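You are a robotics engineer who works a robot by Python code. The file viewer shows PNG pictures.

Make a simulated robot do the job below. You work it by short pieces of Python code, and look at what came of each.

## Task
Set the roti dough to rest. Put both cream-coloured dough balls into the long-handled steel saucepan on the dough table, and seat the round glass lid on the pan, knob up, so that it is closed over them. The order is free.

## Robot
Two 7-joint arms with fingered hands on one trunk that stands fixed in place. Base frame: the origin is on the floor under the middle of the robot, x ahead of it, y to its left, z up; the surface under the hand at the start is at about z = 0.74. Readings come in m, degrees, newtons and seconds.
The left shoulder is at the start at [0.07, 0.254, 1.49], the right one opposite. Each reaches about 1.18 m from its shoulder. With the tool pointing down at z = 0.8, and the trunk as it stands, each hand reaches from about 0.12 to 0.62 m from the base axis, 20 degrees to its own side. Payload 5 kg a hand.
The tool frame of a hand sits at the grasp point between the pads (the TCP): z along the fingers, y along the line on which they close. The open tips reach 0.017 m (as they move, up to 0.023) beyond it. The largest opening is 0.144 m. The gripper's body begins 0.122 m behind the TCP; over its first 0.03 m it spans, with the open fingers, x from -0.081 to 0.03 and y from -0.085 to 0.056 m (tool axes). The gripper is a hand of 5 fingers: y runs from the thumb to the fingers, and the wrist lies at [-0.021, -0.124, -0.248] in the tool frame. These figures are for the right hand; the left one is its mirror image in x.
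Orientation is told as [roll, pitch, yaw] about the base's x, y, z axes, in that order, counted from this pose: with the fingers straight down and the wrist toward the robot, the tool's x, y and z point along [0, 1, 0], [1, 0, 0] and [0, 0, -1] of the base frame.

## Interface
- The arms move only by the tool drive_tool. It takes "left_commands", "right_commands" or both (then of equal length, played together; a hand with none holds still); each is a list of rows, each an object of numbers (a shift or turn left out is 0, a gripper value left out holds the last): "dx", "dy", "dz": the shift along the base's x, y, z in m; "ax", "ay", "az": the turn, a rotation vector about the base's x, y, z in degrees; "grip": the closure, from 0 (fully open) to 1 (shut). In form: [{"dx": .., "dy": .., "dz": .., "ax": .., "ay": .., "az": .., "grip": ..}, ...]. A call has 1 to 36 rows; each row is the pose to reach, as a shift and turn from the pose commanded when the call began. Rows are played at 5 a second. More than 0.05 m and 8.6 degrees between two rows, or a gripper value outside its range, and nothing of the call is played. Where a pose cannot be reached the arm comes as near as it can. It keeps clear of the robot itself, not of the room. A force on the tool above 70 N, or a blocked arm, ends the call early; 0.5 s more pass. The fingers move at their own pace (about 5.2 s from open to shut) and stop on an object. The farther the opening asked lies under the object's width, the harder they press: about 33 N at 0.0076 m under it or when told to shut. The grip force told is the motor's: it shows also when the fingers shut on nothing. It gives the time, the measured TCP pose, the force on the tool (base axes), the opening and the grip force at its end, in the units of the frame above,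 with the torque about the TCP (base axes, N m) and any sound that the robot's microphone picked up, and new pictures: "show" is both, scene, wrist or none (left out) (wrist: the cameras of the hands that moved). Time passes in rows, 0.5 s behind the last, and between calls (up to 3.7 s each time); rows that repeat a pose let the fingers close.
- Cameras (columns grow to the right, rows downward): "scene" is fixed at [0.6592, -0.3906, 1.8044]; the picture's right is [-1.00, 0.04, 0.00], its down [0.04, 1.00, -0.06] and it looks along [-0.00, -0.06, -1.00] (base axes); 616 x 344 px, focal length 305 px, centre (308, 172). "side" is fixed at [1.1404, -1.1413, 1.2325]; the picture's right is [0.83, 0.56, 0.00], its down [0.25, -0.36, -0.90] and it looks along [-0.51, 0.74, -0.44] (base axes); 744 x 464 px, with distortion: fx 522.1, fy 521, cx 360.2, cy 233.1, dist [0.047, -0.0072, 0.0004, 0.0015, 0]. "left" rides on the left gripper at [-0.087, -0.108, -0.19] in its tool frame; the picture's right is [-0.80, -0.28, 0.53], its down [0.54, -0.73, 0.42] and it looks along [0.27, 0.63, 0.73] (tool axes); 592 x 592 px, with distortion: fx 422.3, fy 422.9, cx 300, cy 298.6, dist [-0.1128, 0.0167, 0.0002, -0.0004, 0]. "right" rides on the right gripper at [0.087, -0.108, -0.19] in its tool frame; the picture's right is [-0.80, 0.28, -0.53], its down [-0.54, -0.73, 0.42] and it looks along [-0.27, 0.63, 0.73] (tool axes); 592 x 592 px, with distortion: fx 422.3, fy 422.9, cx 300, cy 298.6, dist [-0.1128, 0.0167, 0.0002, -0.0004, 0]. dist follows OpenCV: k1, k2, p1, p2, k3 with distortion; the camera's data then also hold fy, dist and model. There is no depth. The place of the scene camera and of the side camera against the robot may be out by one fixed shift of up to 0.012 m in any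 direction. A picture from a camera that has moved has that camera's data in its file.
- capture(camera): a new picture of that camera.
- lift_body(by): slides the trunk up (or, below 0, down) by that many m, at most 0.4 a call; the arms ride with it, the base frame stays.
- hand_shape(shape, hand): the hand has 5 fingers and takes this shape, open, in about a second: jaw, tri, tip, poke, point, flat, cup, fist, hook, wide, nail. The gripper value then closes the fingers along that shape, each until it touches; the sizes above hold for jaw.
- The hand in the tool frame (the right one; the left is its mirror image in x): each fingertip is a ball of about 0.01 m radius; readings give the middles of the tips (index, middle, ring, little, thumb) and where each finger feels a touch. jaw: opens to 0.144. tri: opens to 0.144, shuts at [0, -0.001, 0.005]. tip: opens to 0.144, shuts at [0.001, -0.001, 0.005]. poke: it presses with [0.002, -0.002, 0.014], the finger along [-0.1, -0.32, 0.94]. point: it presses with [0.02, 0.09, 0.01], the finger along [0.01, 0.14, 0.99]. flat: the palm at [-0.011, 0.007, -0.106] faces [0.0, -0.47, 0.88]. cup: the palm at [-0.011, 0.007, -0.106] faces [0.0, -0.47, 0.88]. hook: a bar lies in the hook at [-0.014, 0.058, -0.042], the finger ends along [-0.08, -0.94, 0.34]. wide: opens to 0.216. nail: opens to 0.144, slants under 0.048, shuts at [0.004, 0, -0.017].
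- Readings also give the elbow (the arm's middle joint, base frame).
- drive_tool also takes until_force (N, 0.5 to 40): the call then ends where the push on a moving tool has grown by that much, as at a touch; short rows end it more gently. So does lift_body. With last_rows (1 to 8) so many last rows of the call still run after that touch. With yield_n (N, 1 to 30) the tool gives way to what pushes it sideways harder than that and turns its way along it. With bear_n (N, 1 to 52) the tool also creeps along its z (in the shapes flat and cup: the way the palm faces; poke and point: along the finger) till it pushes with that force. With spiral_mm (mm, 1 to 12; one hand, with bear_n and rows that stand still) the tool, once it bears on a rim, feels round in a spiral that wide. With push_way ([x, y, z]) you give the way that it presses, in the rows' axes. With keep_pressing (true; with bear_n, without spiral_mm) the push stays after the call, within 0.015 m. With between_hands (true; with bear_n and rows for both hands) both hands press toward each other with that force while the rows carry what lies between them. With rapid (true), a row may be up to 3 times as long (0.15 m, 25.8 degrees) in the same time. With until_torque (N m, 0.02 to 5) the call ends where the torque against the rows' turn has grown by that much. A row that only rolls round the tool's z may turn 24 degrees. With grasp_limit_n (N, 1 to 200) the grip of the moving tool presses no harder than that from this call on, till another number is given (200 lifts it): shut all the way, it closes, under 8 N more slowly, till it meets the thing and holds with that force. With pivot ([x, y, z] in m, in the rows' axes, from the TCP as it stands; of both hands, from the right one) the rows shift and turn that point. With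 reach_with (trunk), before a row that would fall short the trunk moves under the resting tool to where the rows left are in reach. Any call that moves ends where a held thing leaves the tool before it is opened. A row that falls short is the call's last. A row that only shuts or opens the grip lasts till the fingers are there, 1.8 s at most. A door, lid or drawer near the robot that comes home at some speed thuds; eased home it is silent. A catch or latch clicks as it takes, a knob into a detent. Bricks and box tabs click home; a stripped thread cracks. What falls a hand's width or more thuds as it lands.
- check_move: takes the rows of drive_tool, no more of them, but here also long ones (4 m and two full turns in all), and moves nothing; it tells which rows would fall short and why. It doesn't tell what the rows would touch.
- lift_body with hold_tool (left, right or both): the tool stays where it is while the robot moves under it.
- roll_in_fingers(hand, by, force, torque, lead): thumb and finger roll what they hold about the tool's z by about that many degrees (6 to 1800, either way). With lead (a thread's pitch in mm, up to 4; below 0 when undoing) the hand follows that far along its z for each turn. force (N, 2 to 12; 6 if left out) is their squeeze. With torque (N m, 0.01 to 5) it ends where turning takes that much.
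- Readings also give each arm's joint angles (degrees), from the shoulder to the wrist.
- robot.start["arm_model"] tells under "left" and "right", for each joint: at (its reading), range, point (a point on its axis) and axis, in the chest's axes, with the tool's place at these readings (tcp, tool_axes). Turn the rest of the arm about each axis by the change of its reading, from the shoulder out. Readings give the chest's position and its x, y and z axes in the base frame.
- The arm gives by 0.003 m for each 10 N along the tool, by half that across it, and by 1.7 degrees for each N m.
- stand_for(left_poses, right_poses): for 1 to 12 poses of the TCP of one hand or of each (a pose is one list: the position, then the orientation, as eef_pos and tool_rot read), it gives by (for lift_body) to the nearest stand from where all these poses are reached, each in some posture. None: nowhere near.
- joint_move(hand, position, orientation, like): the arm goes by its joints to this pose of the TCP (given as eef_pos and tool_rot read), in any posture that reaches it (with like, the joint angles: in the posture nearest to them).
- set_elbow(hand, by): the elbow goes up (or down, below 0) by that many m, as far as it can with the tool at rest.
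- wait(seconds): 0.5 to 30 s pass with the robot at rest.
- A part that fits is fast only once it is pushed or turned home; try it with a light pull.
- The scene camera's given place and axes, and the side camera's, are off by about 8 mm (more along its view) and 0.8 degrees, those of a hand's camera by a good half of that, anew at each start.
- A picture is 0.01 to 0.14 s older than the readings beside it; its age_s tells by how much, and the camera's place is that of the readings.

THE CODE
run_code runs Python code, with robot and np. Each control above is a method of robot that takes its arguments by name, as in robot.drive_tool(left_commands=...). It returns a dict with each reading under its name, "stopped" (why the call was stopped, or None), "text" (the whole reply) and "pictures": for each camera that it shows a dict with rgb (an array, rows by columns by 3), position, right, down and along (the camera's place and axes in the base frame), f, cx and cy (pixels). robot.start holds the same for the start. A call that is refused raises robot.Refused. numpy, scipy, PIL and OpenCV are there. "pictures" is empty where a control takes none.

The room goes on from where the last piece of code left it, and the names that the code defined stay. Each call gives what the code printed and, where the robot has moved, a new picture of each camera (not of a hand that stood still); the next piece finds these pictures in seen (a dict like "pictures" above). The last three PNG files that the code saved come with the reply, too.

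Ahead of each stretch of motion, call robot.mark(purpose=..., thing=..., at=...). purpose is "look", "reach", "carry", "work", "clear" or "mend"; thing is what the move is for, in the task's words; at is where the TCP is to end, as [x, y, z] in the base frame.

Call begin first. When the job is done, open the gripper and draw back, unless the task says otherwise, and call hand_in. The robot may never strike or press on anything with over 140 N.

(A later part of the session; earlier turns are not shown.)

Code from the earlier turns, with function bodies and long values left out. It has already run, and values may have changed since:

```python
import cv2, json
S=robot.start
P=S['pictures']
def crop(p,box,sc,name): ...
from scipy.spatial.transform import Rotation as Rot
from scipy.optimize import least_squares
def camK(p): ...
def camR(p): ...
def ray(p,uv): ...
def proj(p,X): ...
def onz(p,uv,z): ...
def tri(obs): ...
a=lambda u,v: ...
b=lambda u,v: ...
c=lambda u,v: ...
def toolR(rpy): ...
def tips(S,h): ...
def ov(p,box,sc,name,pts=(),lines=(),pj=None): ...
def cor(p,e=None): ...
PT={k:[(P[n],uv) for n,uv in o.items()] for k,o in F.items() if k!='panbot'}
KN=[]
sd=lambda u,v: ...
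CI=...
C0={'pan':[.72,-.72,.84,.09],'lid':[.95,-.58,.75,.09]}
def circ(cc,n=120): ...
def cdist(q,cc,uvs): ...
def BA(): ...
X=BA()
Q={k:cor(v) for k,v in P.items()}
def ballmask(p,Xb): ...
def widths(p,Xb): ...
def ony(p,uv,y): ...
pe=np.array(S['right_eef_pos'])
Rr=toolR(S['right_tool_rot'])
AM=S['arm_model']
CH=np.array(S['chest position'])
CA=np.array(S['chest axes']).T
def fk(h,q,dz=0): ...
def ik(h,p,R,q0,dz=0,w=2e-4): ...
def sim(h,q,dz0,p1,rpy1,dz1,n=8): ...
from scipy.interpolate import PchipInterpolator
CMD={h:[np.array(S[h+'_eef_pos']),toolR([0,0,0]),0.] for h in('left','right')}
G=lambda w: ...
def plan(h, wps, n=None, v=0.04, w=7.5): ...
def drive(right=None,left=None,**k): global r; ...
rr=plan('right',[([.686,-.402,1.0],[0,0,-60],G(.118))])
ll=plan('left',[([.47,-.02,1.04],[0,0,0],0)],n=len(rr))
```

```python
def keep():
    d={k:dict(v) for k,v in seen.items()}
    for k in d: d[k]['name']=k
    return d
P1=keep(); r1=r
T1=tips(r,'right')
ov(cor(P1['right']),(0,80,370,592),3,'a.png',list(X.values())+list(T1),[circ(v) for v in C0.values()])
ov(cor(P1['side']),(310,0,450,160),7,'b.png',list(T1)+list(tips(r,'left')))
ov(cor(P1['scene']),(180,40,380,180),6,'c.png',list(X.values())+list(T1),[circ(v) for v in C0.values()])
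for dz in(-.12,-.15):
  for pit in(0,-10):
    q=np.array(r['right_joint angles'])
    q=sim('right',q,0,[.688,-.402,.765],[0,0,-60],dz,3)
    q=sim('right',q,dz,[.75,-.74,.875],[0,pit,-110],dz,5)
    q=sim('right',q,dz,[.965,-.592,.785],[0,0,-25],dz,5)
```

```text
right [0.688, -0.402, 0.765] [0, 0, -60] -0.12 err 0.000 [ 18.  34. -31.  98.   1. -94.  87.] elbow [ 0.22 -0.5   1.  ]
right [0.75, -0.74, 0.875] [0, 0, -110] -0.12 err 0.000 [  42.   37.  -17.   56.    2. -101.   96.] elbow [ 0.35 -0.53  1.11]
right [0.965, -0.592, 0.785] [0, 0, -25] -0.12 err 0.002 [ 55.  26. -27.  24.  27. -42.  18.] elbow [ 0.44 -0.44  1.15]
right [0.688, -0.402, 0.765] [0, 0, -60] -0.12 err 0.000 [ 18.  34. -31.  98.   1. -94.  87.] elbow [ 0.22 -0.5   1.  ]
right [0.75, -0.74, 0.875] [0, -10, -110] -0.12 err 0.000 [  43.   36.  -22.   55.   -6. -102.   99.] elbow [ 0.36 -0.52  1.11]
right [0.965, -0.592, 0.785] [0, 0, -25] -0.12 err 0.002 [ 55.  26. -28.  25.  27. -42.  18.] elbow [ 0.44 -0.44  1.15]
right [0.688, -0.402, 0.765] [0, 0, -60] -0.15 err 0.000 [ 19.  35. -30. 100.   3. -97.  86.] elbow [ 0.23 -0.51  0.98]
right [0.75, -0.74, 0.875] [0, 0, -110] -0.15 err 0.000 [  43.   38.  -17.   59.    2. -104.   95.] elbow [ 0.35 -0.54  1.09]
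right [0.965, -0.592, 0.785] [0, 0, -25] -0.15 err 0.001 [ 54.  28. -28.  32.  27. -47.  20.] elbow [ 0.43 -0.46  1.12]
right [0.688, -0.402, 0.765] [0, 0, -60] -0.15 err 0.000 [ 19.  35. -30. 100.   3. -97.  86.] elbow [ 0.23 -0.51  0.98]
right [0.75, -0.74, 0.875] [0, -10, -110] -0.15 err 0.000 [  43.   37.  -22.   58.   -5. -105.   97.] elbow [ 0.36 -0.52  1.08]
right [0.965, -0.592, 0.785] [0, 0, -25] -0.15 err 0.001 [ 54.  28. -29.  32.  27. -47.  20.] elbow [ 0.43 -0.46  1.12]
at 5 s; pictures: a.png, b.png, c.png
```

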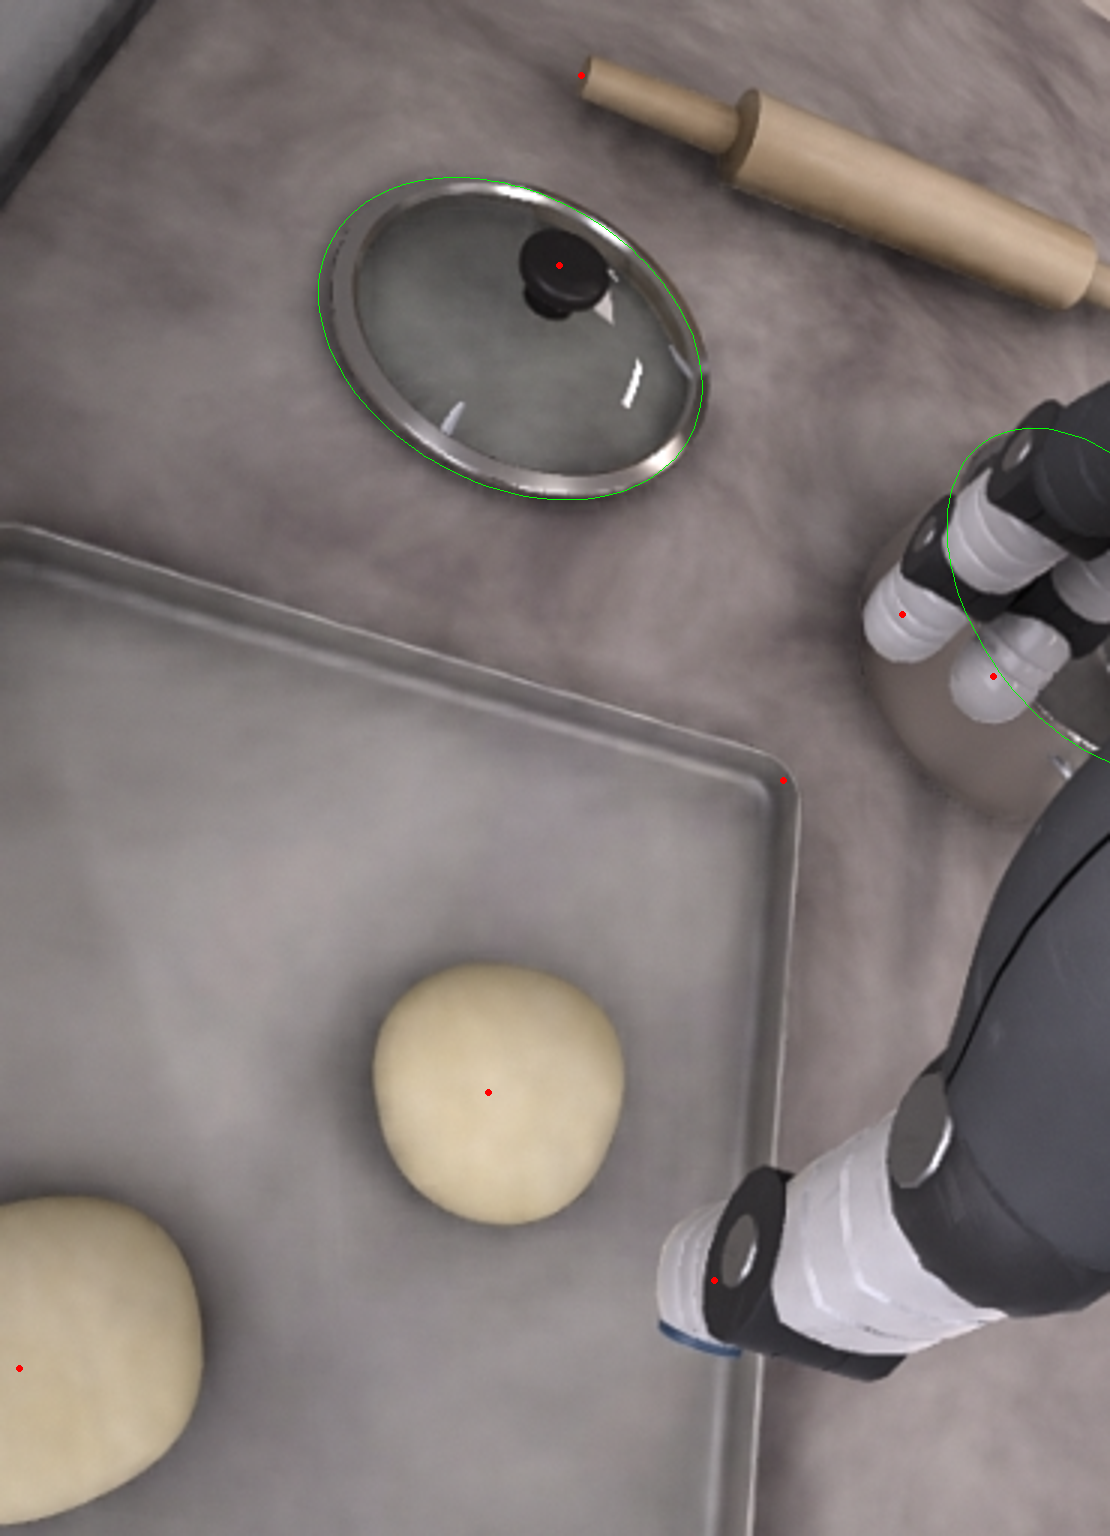

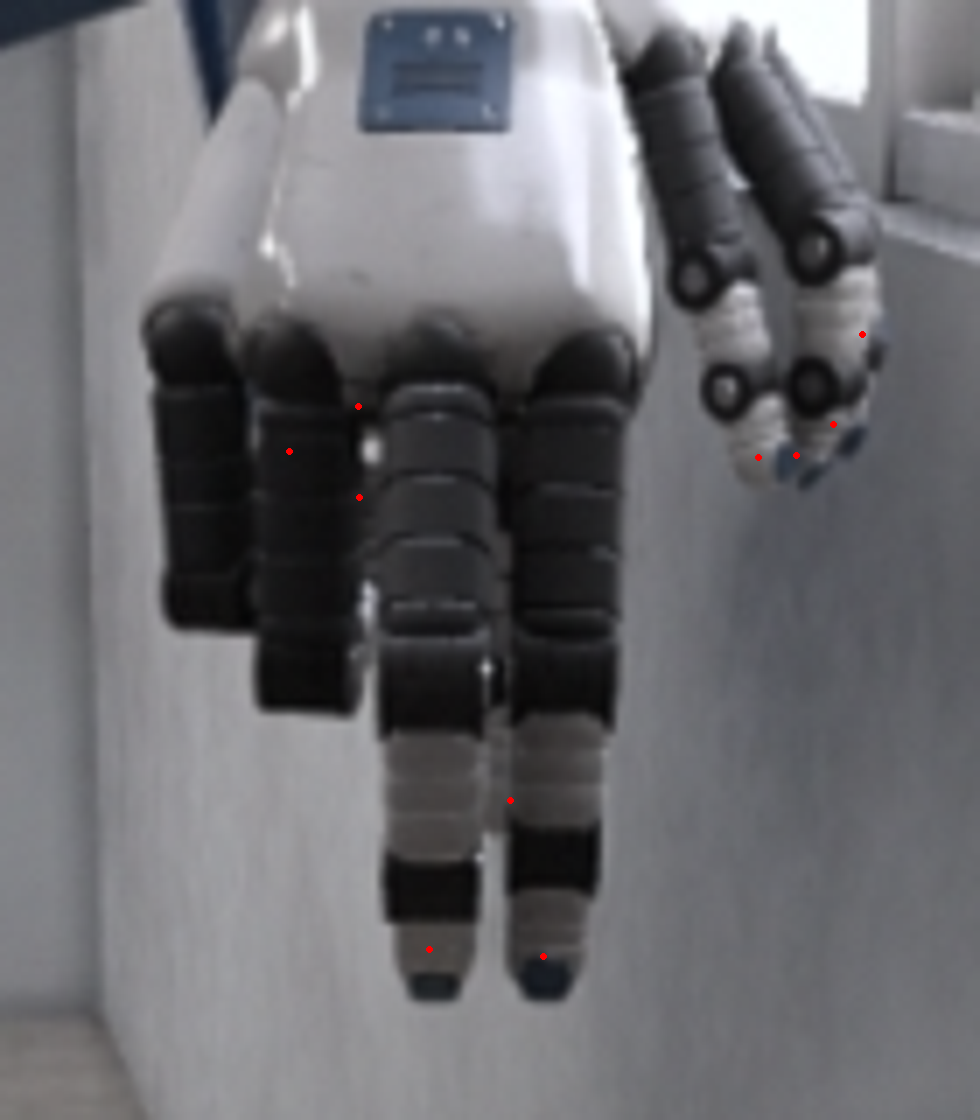

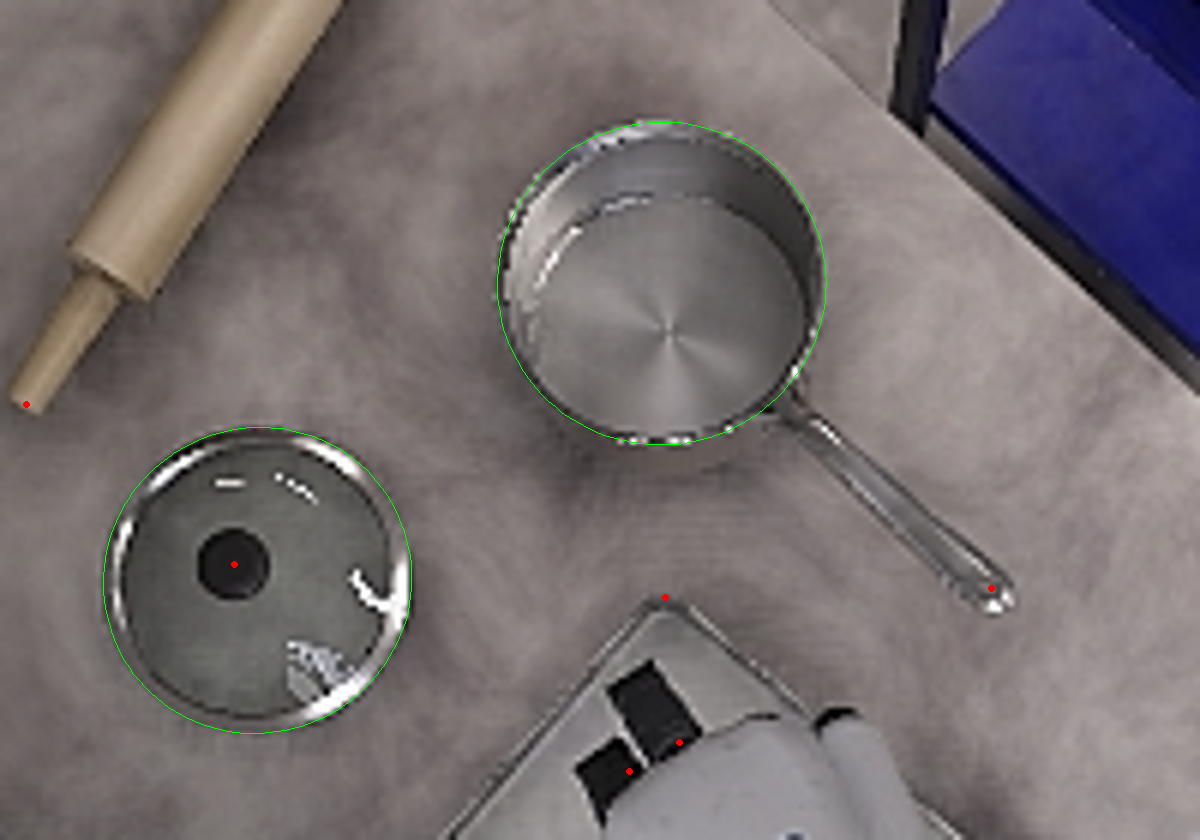

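```python
a1=lambda u,v:(u/3,80+v/3)
PT['ball1'].append((P1['right'],a1(499,1090)))
PT['knob'].append((P1['right'],a1(566,264)))
PT['tr1'].append((P1['right'],a1(792,775)))
PT['pin'].append((P1['right'],a1(586,77)))
PT['ball2'].append((P1['left'],(512.5,201)))
PT['tr3'].append((P1['left'],(413.5,332)))
CI['lid'].append((P1['right'],[a1(*x) for x in[(326,290),(460,177),(600,218),(708,380),(670,472),(565,499),(440,463)]]))
for i,(u,v) in[(0,(546,955)),(1,(435,955))]: KN.append((P1['side'],(310+u/7,v/7),T1[i],1.0))
X=BA()
robot.mark(purpose='reach',thing='first dough ball',at=[.686,-.402,.769])
r=robot.lift_body(by=-.15); print(r['text'])
for h in CMD: CMD[h][0]=np.array(r[h+'_eef_pos'])
```

```text
rms 0.5568980520161604
scene [-0.0077 -0.0058  0.0021 -0.002   0.0057  0.0112] +- [0.0079 0.0069 0.0042 0.0064 0.0076 0.0044]
right [ 0.0035  0.0031 -0.003   0.0045 -0.0062  0.0037] +- [0.0016 0.0018 0.0021 0.004  0.0033 0.0044]
left [-0.0011 -0.0024 -0.0042 -0.0054 -0.0059 -0.0013] +- [0.002  0.0021 0.0024 0.0061 0.0057 0.0043]
side [-0.0011  0.0044  0.0107  0.0055 -0.0086  0.0017] +- [0.0032 0.0034 0.0032 0.0038 0.0039 0.0032]
ball1 [ 0.6865 -0.4037  0.7658] +- [0.0013 0.0013 0.0028]
ball2 [ 0.695  -0.2541  0.7677] +- [0.002  0.0021 0.0028]
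knob [ 0.9619 -0.5933  0.7984] +- [0.0016 0.0017 0.0024]
htip [ 0.5483 -0.5596  0.84  ] +- [0.0015 0.0015 0.0026]
tr1 [ 0.7256 -0.5737  0.7645] +- [0.0014 0.0016 0.0024]
tr2 [ 0.9308 -0.3478  0.7655] +- [0.0021 0.0024 0.0029]
tr3 [ 0.6162 -0.0619  0.7645] +- [0.0022 0.0023 0.0036]
tr4 [ 0.4133 -0.2885  0.7649] +- [0.0032 0.0032 0.0043]
pin [ 1.0877 -0.694   0.7721] +- [0.0036 0.0034 0.0049]
pan [ 0.7192 -0.7323  0.8339  0.0885] +- [0.0012 0.0012 0.0015 0.0006]
lid [ 0.9621 -0.593   0.7518  0.0896] +- [0.0013 0.0013 0.0022 0.0005]
clock: 7.0
left_eef_pos: [0.4695, -0.0177, 0.8916]
left_tool_rot: [0.1, 0.1, 0.0]
left_wrist_force: [-1.1, -1.0, -0.4]
left_moment: [0.02, -0.01, 0.01]
left_width: 0.1435
left_grip_force: 0.1
left_shape: jaw
left_fingertips: [[-0.0096, 0.0812, 0.0042], [0.0161, 0.0819, 0.0066], [0.0395, 0.0828, -0.0006], [0.061, 0.0806, -0.0268], [0.0001, -0.0831, 0.0031]]
left_joint angles: [8.3, 9.1, -49.8, 134.0, -17.0, -107.5, 43.1]
left_elbow: [0.1595, 0.3005, 0.8802]
right_eef_pos: [0.6846, -0.4018, 0.8529]
right_tool_rot: [-0.1, 0.1, -59.9]
right_wrist_force: [-0.9, -0.1, 0.1]
right_moment: [0.07, 0.0, 0.02]
right_width: 0.1173
right_grip_force: 0.2
right_shape: tri
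right_fingertips: [[0.0118, 0.0693, 0.0057], [-0.0135, 0.0688, 0.0049], [-0.0351, -0.0095, -0.079], [-0.0517, -0.0117, -0.0882], [0.0003, -0.0699, 0.005]]
right_joint angles: [22.5, 37.7, -28.5, 108.7, 6.5, -106.8, 83.6]
right_elbow: [0.2428, -0.5266, 1.0016]
trunk travel left (down, up): [-0.438, 0.502]
chest position: [0.004, -0.0017, 1.3411]
chest axes: [[1.0, 0.0, -0.0036], [0.0, 1.0, 0.0015], [0.0036, -0.0015, 1.0]]
at 7 s; pictures: scene, right, left, side
```

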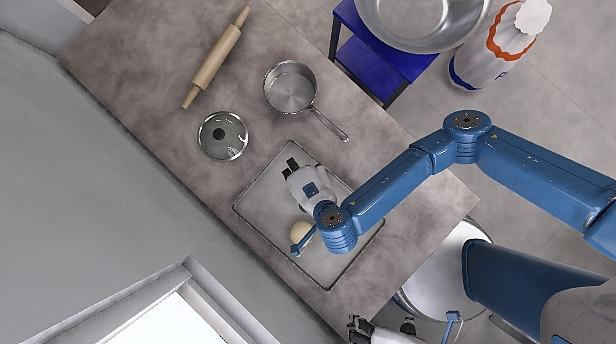

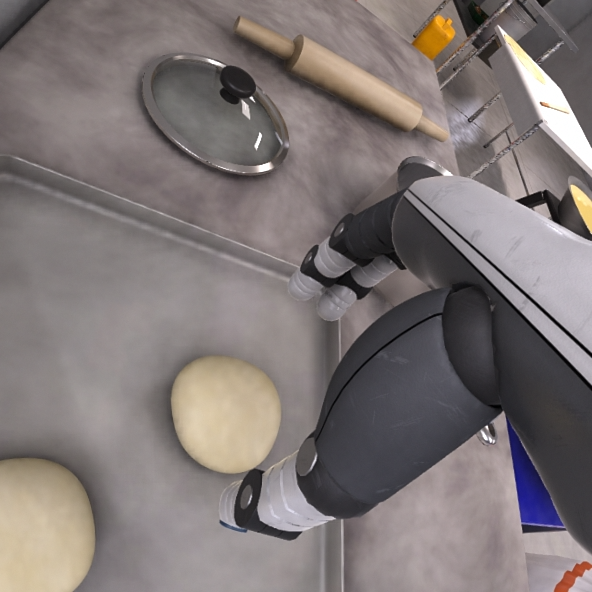

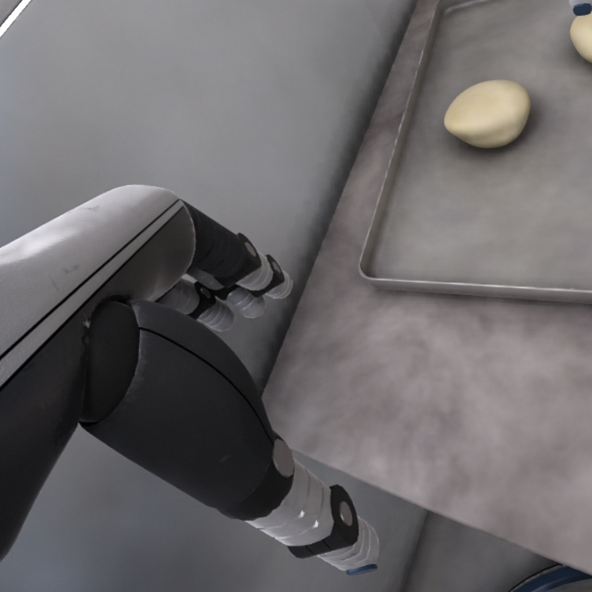

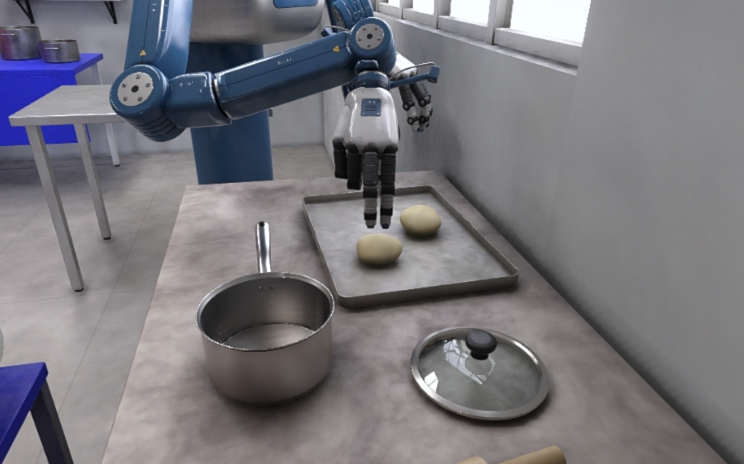

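```python
P2=keep(); r2=r; T2=tips(r,'right')
def cen(p,Xb):
    m=ballmask(cor(p),Xb); v,u=np.nonzero(m); 
    d=np.array([ray(p,(x+.5,y+.5))[1] for x,y in zip(u[::7],v[::7])]); w=(d@camR(p)[2])**3
    return tuple(proj(p,p['position']+(d*w[:,None]).sum(0)/w.sum())[0])
PT['ball1'].append((P2['right'],cen(P2['right'],X['ball1'])))
PT['ball2'].append((P2['left'],cen(P2['left'],X['ball2'])))
PT['tr3'].append((P2['left'],(362.5,274)))
X=BA()
def hull(Xb,views):
    g=np.arange(-.055,.0551,.0015); gz=np.arange(.735,.805,.002)
    V=np.stack(np.meshgrid(Xb[0]+g,Xb[1]+g,gz,indexing='ij'),-1).reshape(-1,3)
    for p in views:
        q=cor(p); im=p['rgb'].astype(float)
        m=((im[...,0]-im[...,2])/(im[...,0]+8)>.12)&((im[...,1]-im[...,2])/(im[...,1]+8)>.08)
        n,l=cv2.connectedComponents(m.astype(np.uint8)); u,v=proj(q,Xb)[0].astype(int); m=l==l[min(v,m.shape[0]-1),max(u,3)]
        uv=np.floor(proj(q,V)).astype(int); ins=(uv[:,0]>=0)&(uv[:,0]<m.shape[1])&(uv[:,1]>=0)&(uv[:,1]<m.shape[0])
        ok=np.ones(len(V),bool); ok[ins]=m[uv[ins,1],uv[ins,0]]; V=V[ok]
    return V
H1=hull(X['ball1'],[P['scene'],P['side'],P['right'],P1['right'],P2['right']])
H2=hull(X['ball2'],[P['scene'],P['side'],P['left'],P1['left'],P2['left'],P1['right'],P2['right']])
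for H,bn,yaw in((H1,'ball1',-60),(H2,'ball2',0),(H2,'ball2',20)):
    print(bn,H.mean(0),H.min(0),H.max(0))
    L=(H-H.mean(0))@toolR([0,0,yaw])
    for z in np.arange(.747,.79,.004):
        s=abs(H[:,2]-z)<.001; o=[]
        for xx in(-.016,-.003,.009):
            t=s&(abs(L[:,0]-xx)<.002)
            if t.any(): o+=[L[t,1].min(),L[t,1].max()]
        if s.any(): print(round(z,3),np.round(o,3),'x',L[s,0].min().round(3),L[s,0].max().round(3))
ov(cor(P2['right']),(120,0,460,200),4,'a.png',list(X.values()),[circ(v) for v in C0.values()])
ov(cor(P2['side']),(320,140,460,280),7,'b.png',list(T2)+[X['ball1'],X['ball2']])
```

```text
rms 0.5606418145873201
scene [-0.008  -0.006   0.0014 -0.0017  0.0054  0.0108] +- [0.0079 0.0069 0.004  0.0064 0.0076 0.0043]
right [ 0.0033  0.0032 -0.003   0.0043 -0.0065  0.0036] +- [0.0016 0.0017 0.0021 0.0037 0.0033 0.0042]
left [-0.0006 -0.0028 -0.0053 -0.0052 -0.0042 -0.004 ] +- [0.0017 0.002  0.0024 0.0055 0.0049 0.0045]
side [-0.0013  0.0041  0.0104  0.006  -0.0089  0.0016] +- [0.0031 0.0034 0.0031 0.0038 0.0038 0.0032]
ball1 [ 0.6865 -0.4038  0.7661] +- [0.0011 0.0012 0.0024]
ball2 [ 0.6952 -0.2534  0.7658] +- [0.002  0.002  0.0028]
knob [ 0.962  -0.5934  0.7983] +- [0.0016 0.0017 0.0023]
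htip [ 0.5483 -0.5596  0.8398] +- [0.0014 0.0015 0.0026]
tr1 [ 0.7256 -0.5738  0.7644] +- [0.0014 0.0016 0.0024]
tr2 [ 0.931  -0.3476  0.7652] +- [0.0021 0.0024 0.0028]
tr3 [ 0.6163 -0.061   0.764 ] +- [0.0021 0.0018 0.0028]
tr4 [ 0.413  -0.2881  0.7644] +- [0.0031 0.0031 0.0043]
pin [ 1.0878 -0.6941  0.7721] +- [0.0036 0.0035 0.0048]
pan [ 0.7192 -0.7324  0.8339  0.0886] +- [0.0012 0.0012 0.0015 0.0006]
lid [ 0.9622 -0.593   0.7517  0.0896] +- [0.0013 0.0013 0.002  0.0005]
ball1 [ 0.6869 -0.4056  0.7639] [ 0.642  -0.4468  0.735 ] [ 0.729  -0.3643  0.805 ]
0.747 [-0.037  0.032 -0.038  0.041 -0.035  0.038] x -0.036 0.037
0.751 [-0.038  0.037 -0.039  0.042 -0.036  0.038] x -0.038 0.039
0.755 [-0.039  0.039 -0.04   0.041 -0.038  0.038] x -0.039 0.04
0.759 [-0.039  0.039 -0.041  0.04  -0.04   0.038] x -0.04 0.042
0.763 [-0.039  0.037 -0.042  0.04  -0.04   0.038] x -0.042 0.043
0.767 [-0.04   0.037 -0.042  0.04  -0.04   0.038] x -0.041 0.044
0.771 [-0.04   0.037 -0.042  0.039 -0.04   0.037] x -0.04 0.044
0.775 [-0.04   0.035 -0.041  0.038 -0.039  0.036] x -0.039 0.044
0.779 [-0.034  0.032 -0.035  0.035 -0.032  0.033] x -0.037 0.041
0.783 [-0.026  0.03  -0.028  0.033 -0.024  0.031] x -0.035 0.039
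0.787 [-0.014  0.027 -0.019  0.03  -0.016  0.03 ] x -0.032 0.036
ball2 [ 0.6953 -0.2536  0.7651] [ 0.6552 -0.2964  0.735 ] [ 0.7392 -0.2109  0.803 ]
0.747 [-0.03   0.033 -0.034  0.032 -0.033  0.032] x -0.041 0.035
0.751 [-0.033  0.035 -0.037  0.036 -0.034  0.033] x -0.043 0.037
0.755 [-0.036  0.041 -0.039  0.036 -0.037  0.036] x -0.043 0.037
0.759 [-0.037  0.041 -0.04   0.041 -0.039  0.036] x -0.043 0.038
0.763 [-0.039  0.041 -0.04   0.041 -0.037  0.039] x -0.043 0.04
0.767 [-0.039  0.041 -0.04   0.044 -0.037  0.041] x -0.041 0.04
0.771 [-0.039  0.038 -0.04   0.042 -0.036  0.041] x -0.04 0.041
0.775 [-0.039  0.035 -0.039  0.038 -0.036  0.038] x -0.037 0.043
0.779 [-0.037  0.029 -0.039  0.032 -0.036  0.033] x -0.034 0.043
0.783 [-0.034  0.023 -0.037  0.029 -0.036  0.029] x -0.032 0.043
0.787 [-0.031  0.015 -0.031  0.023 -0.031  0.024] x -0.029 0.035
ball2 [ 0.6953 -0.2536  0.7651] [ 0.6552 -0.2964  0.735 ] [ 0.7392 -0.2109  0.803 ]
0.747 [-0.025  0.028 -0.034  0.033 -0.033  0.035] x -0.041 0.031
0.751 [-0.029  0.033 -0.036  0.034 -0.037  0.037] x -0.044 0.032
0.755 [-0.032  0.034 -0.038  0.038 -0.038  0.039] x -0.044 0.034
0.759 [-0.036  0.037 -0.04   0.039 -0.04   0.041] x -0.044 0.036
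0.763 [-0.038  0.038 -0.041  0.04  -0.04   0.04 ] x -0.044 0.038
0.767 [-0.038  0.04  -0.042  0.041 -0.04   0.04 ] x -0.044 0.039
0.771 [-0.04   0.039 -0.043  0.041 -0.04   0.037] x -0.04 0.041
0.775 [-0.039  0.037 -0.043  0.038 -0.038  0.037] x -0.037 0.041
0.779 [-0.04   0.03  -0.041  0.035 -0.038  0.033] x -0.033 0.042
0.783 [-0.039  0.024 -0.037  0.03  -0.036  0.031] x -0.03 0.043
0.787 [-0.037  0.016 -0.035  0.025 -0.031  0.028] x -0.025 0.038
at 7 s; pictures: a.png, b.png
```

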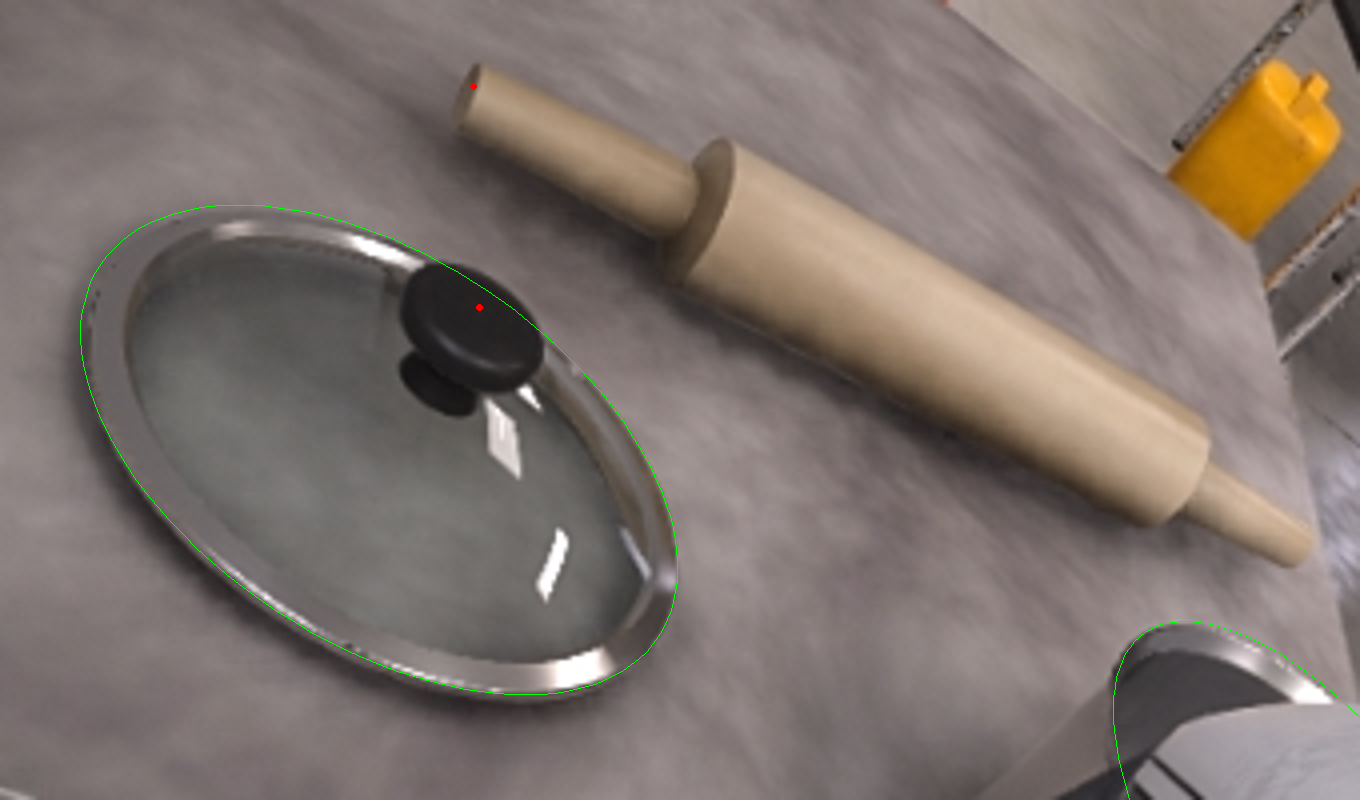

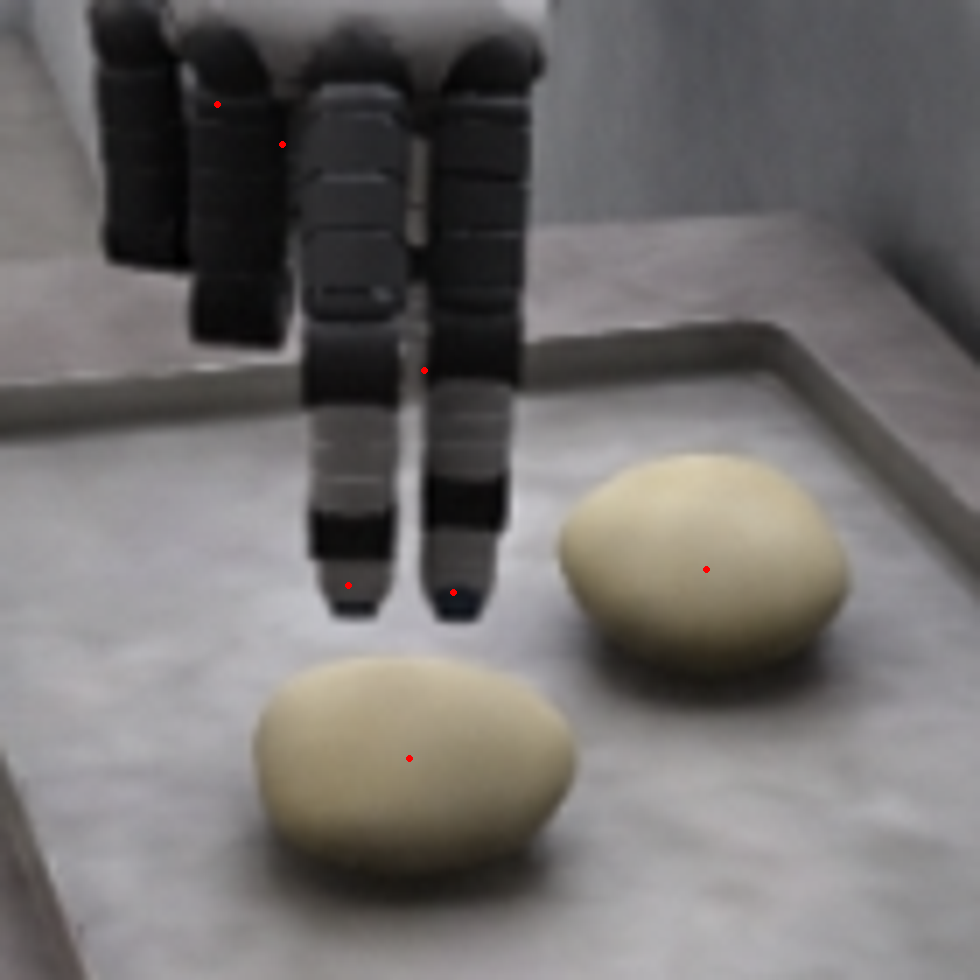

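```python
g1=[.685,-.4058,.767]
robot.mark(purpose='reach',thing='first dough ball',at=g1)
drive(plan('right',[(g1,[0,0,-60],G(.106))],v=.022),grasp_limit_n=10)
if not r['stopped'] and np.linalg.norm(r['right_wrist_force'])<4:
    drive([dict(grip=G(.06))]*3,grasp_limit_n=10)
```

```text
stopped: None
clock: 8.4
right_eef_pos: [0.6855, -0.406, 0.7672]
right_tool_rot: [-0.1, 0.2, -59.9]
right_wrist_force: [-0.3, -0.1, -0.6]
right_moment: [-0.02, 0.01, 0.01]
right_width: 0.1069
right_grip_force: 0.0
right_shape: tri
right_fingertips: [[0.0126, 0.0635, 0.006], [-0.013, 0.0622, 0.0048], [-0.0351, -0.0095, -0.079], [-0.051, -0.0121, -0.0878], [0.0, -0.0633, 0.0049]]
right_joint angles: [18.7, 36.2, -30.6, 101.8, 3.3, -97.8, 86.3]
right_elbow: [0.2216, -0.5143, 0.9836]
right joints allow a turn about the tool's z of: [30.0, -260.0]
trunk travel left (down, up): [-0.438, 0.502]
chest position: [0.0042, -0.0018, 1.3412]
chest axes: [[1.0, 0.0, -0.0038], [0.0, 1.0, 0.0016], [0.0038, -0.0016, 1.0]]
stopped: None
clock: 10.6
right_eef_pos: [0.6856, -0.406, 0.7674]
right_tool_rot: [-0.1, 0.1, -59.9]
right_wrist_force: [0.6, -0.8, 0.5]
right_mean force: [0.12, -0.3, -0.09]
right_moment: [0.01, 0.0, -0.02]
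right_width: 0.0561
right_grip_force: 2.4
right_shape: tri
right_fingertips: [[0.012, 0.036, 0.0045], [-0.0132, 0.0372, 0.0059], [-0.0353, -0.0082, -0.0913], [-0.0514, -0.008, -0.0967], [0.0006, -0.0418, 0.0033]]
right_joint angles: [18.7, 36.2, -30.6, 101.8, 3.2, -97.8, 86.3]
right_elbow: [0.2216, -0.5143, 0.9836]
right joints allow a turn about the tool's z of: [30.0, -260.0]
trunk travel left (down, up): [-0.438, 0.502]
chest position: [0.0042, -0.0018, 1.3412]
chest axes: [[1.0, 0.0, -0.0038], [0.0, 1.0, 0.0016], [0.0038, -0.0016, 1.0]]
at 11 s; pictures: scene, right, side
```

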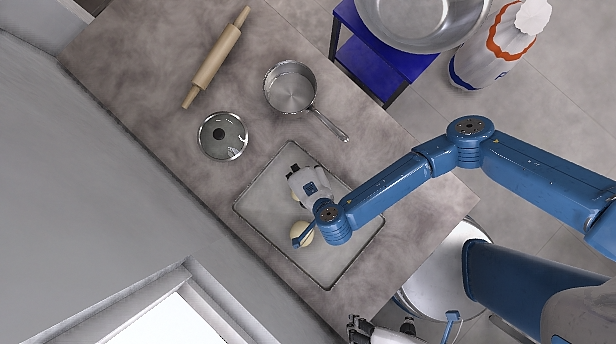

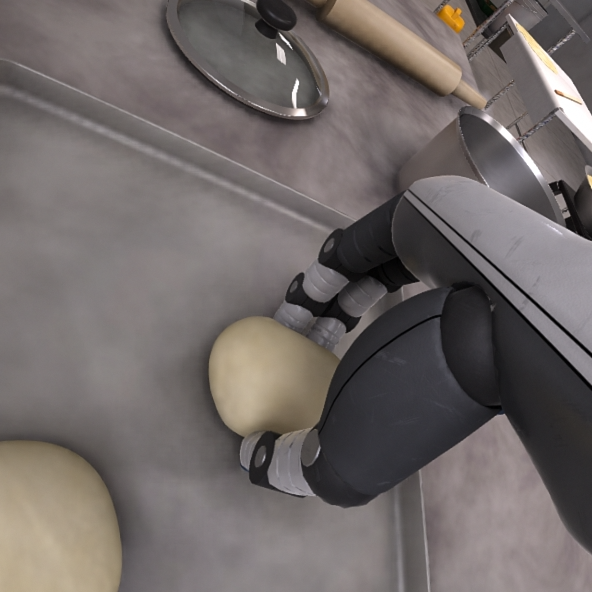

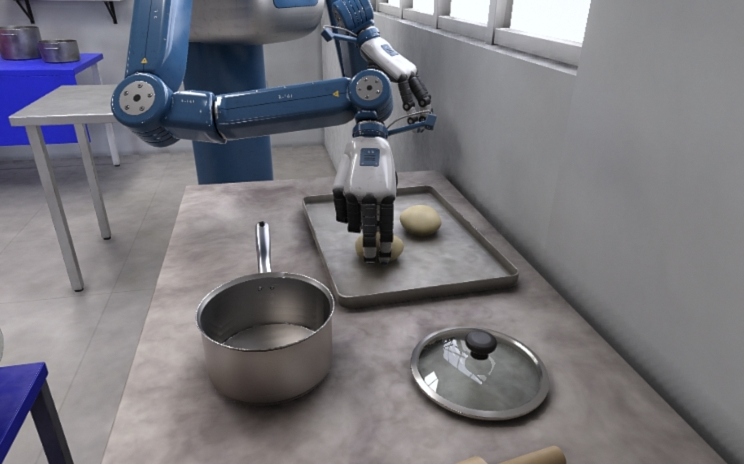

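```python
P3=keep(); T3=tips(r,'right')
ov(cor(P3['right']),(170,240,430,520),4,'a.png',list(T3))
ov(cor(P3['side']),(330,190,450,290),8,'b.png',list(T3))
cl=robot.capture(camera='left'); pl=dict(cl['pictures']['left'],name='left')
ov(cor(pl),(420,0,592,170),5,'c.png',list(T3))
print(cl['text'])
```

```text
taken
at 11 s; pictures: a.png, b.png, c.png
```

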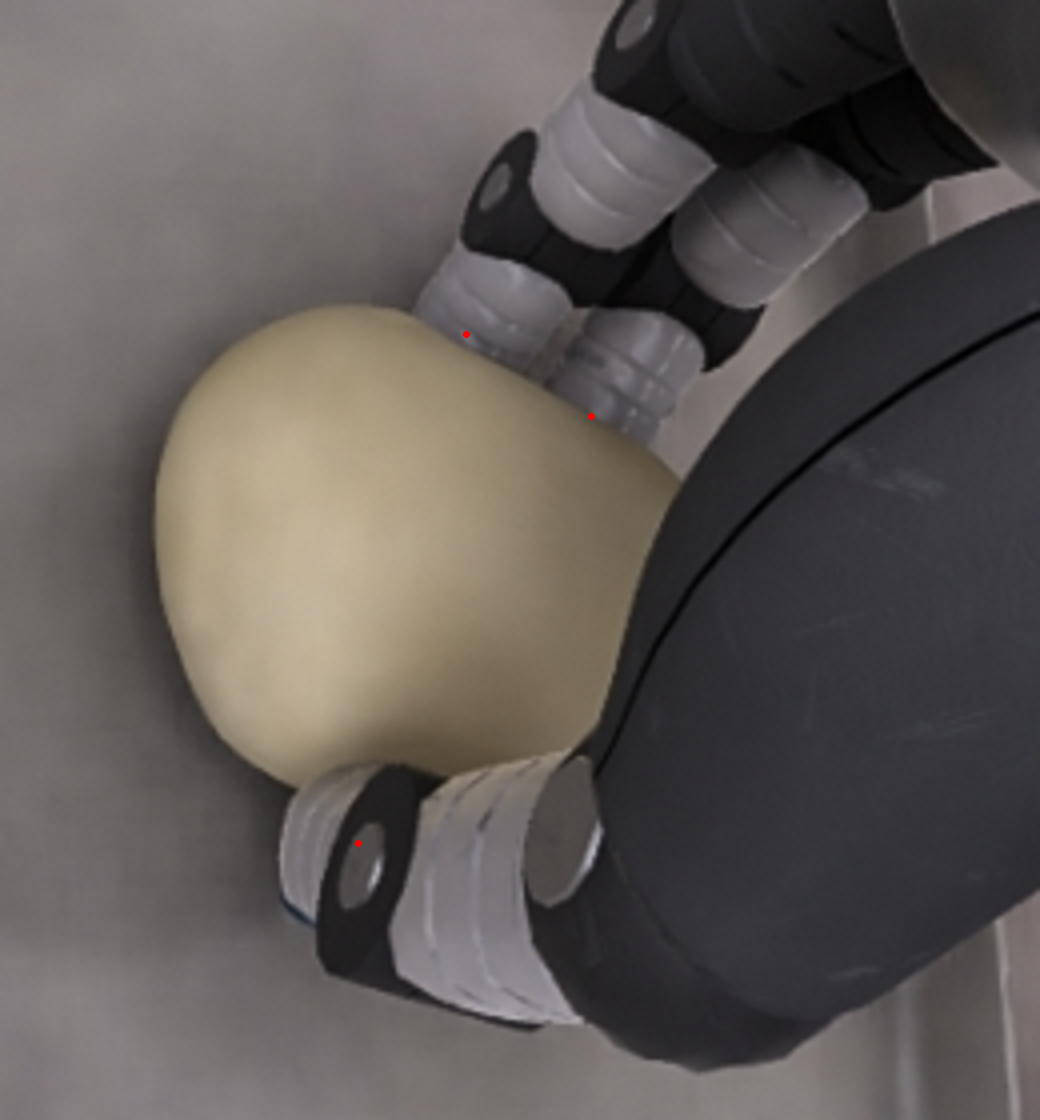

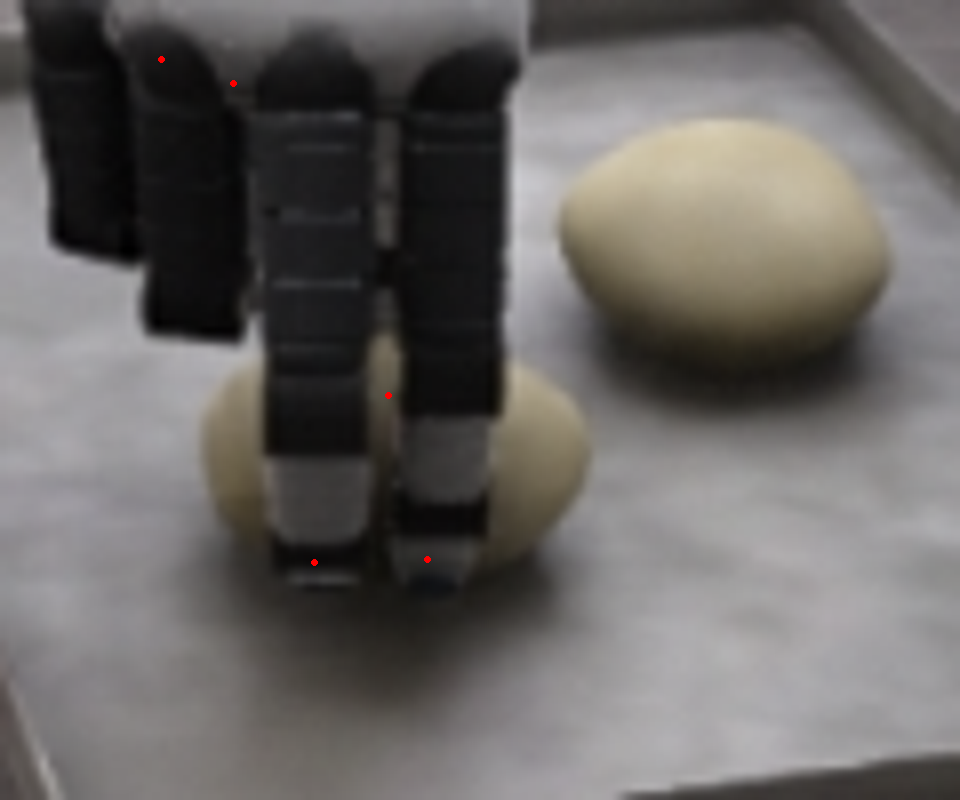

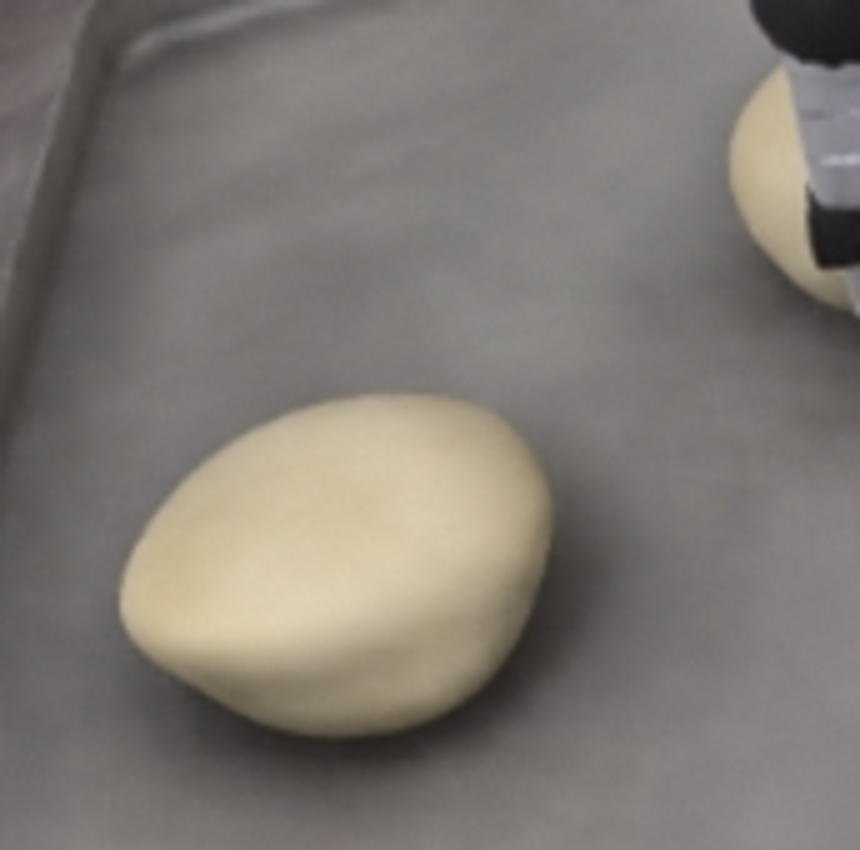

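```python
PAN=np.array(C0['pan'][:2])
R1=toolR([0,0,-105]); pl1=np.r_[PAN,.772]+R1@[.033,-.003,0]; print(pl1)
robot.mark(purpose='carry',thing='first dough ball',at=pl1.tolist())
drive(plan('right',[([.688,-.42,.84],[0,0,-62],None)],v=.02))
P4=None
```

```text
[ 0.7518 -0.738   0.772 ]
stopped: None
clock: 12.0
right_eef_pos: [0.6886, -0.418, 0.8406]
right_tool_rot: [0.1, -0.4, -61.9]
right_wrist_force: [0.5, -0.2, -1.6]
right_moment: [0.0, 0.0, -0.02]
right_width: 0.0548
right_grip_force: 0.2
right_shape: tri
right_fingertips: [[0.0112, 0.0363, 0.0062], [-0.0127, 0.0358, 0.0059], [-0.0349, -0.0089, -0.0808], [-0.0515, -0.0115, -0.09], [0.0, -0.0433, 0.0047]]
right_joint angles: [21.8, 38.0, -27.9, 106.8, 5.9, -105.4, 84.7]
right_elbow: [0.2394, -0.529, 0.9972]
right joints allow a turn about the tool's z of: [70.0, -260.0]
trunk travel left (down, up): [-0.438, 0.502]
chest position: [0.0044, -0.002, 1.3408]
chest axes: [[1.0, 0.0, -0.004], [0.0, 1.0, 0.0017], [0.004, -0.0017, 1.0]]
at 12 s; pictures: scene, right, side
```

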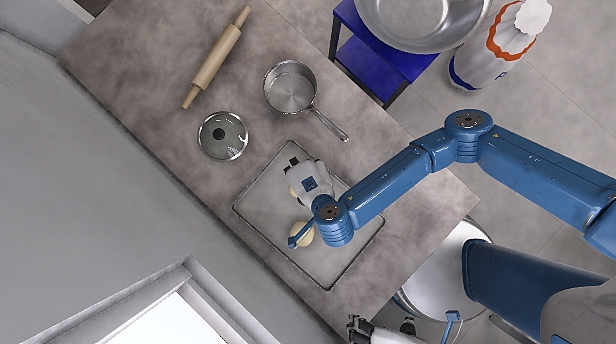

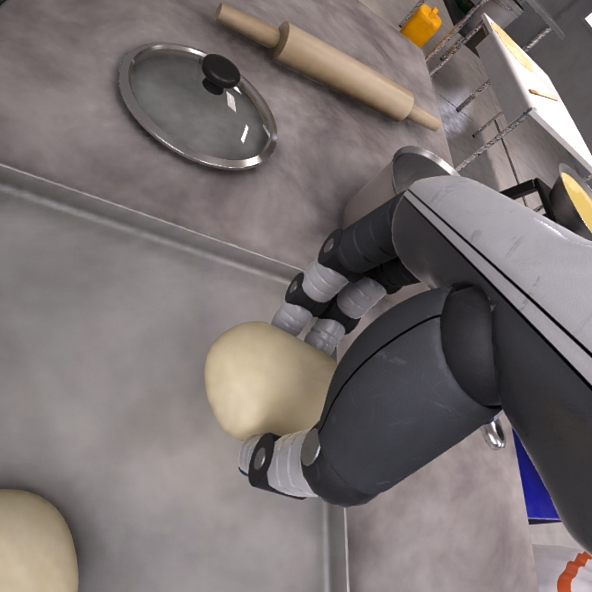

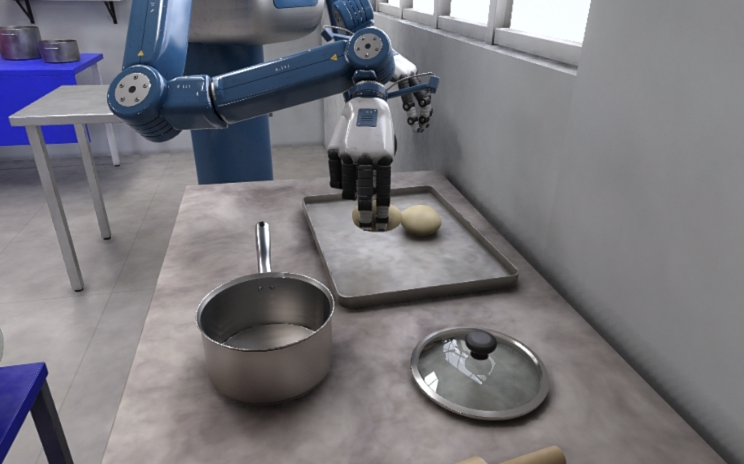

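```python
P4=keep()
ab=np.r_[PAN,.875]+R1@[.028,-.003,0]
rr=plan('right',[([.715,-.57,.888],[0,0,-82],G(.056)),(ab,R1,None)],v=.035)
ck=robot.check_move(right_commands=rr)['text']; print(len(rr),ck)
if 'every row' in ck:
    drive(rr)
    P5={k:dict(robot.capture(camera=k)['pictures'][k],name=k) for k in('scene','side','right')}; T5=tips(r,'right')
    ov(cor(P5['side']),(180,170,380,410),5,'a.png',list(T5),[circ(C0['pan'])])
    ov(cor(P5['right']),(120,230,420,560),4,'b.png',list(T5),[circ(C0['pan'])])
```

```text
12 every row is in reach
right fingertips at the last pose, as now bent (base frame): [[0.75, -0.774, 0.87], [0.726, -0.767, 0.87], [0.717, -0.718, 0.957], [0.702, -0.712, 0.965], [0.759, -0.693, 0.871]]
stopped: None
clock: 14.8
right_eef_pos: [0.7464, -0.7343, 0.8732]
right_tool_rot: [0.0, 0.4, -104.9]
right_wrist_force: [1.4, -0.2, -2.2]
right_moment: [0.0, -0.03, 0.02]
right_width: 0.0557
right_grip_force: 0.1
right_shape: tri
right_fingertips: [[0.0119, 0.0382, 0.0057], [-0.0124, 0.0377, 0.006], [-0.0344, -0.0099, -0.0792], [-0.0523, -0.0112, -0.0874], [0.0002, -0.0392, 0.0033]]
right_joint angles: [39.2, 39.7, -15.2, 64.7, 3.5, -103.8, 91.6]
right_elbow: [0.3267, -0.5431, 1.0756]
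right joints allow a turn about the tool's z of: [40.0, -160.0]
trunk travel left (down, up): [-0.438, 0.502]
chest position: [0.0058, -0.0043, 1.3405]
chest axes: [[1.0, 0.0, -0.0046], [0.0, 1.0, 0.0025], [0.0046, -0.0025, 1.0]]
at 15 s; pictures: scene, right, side, a.png, b.png
```

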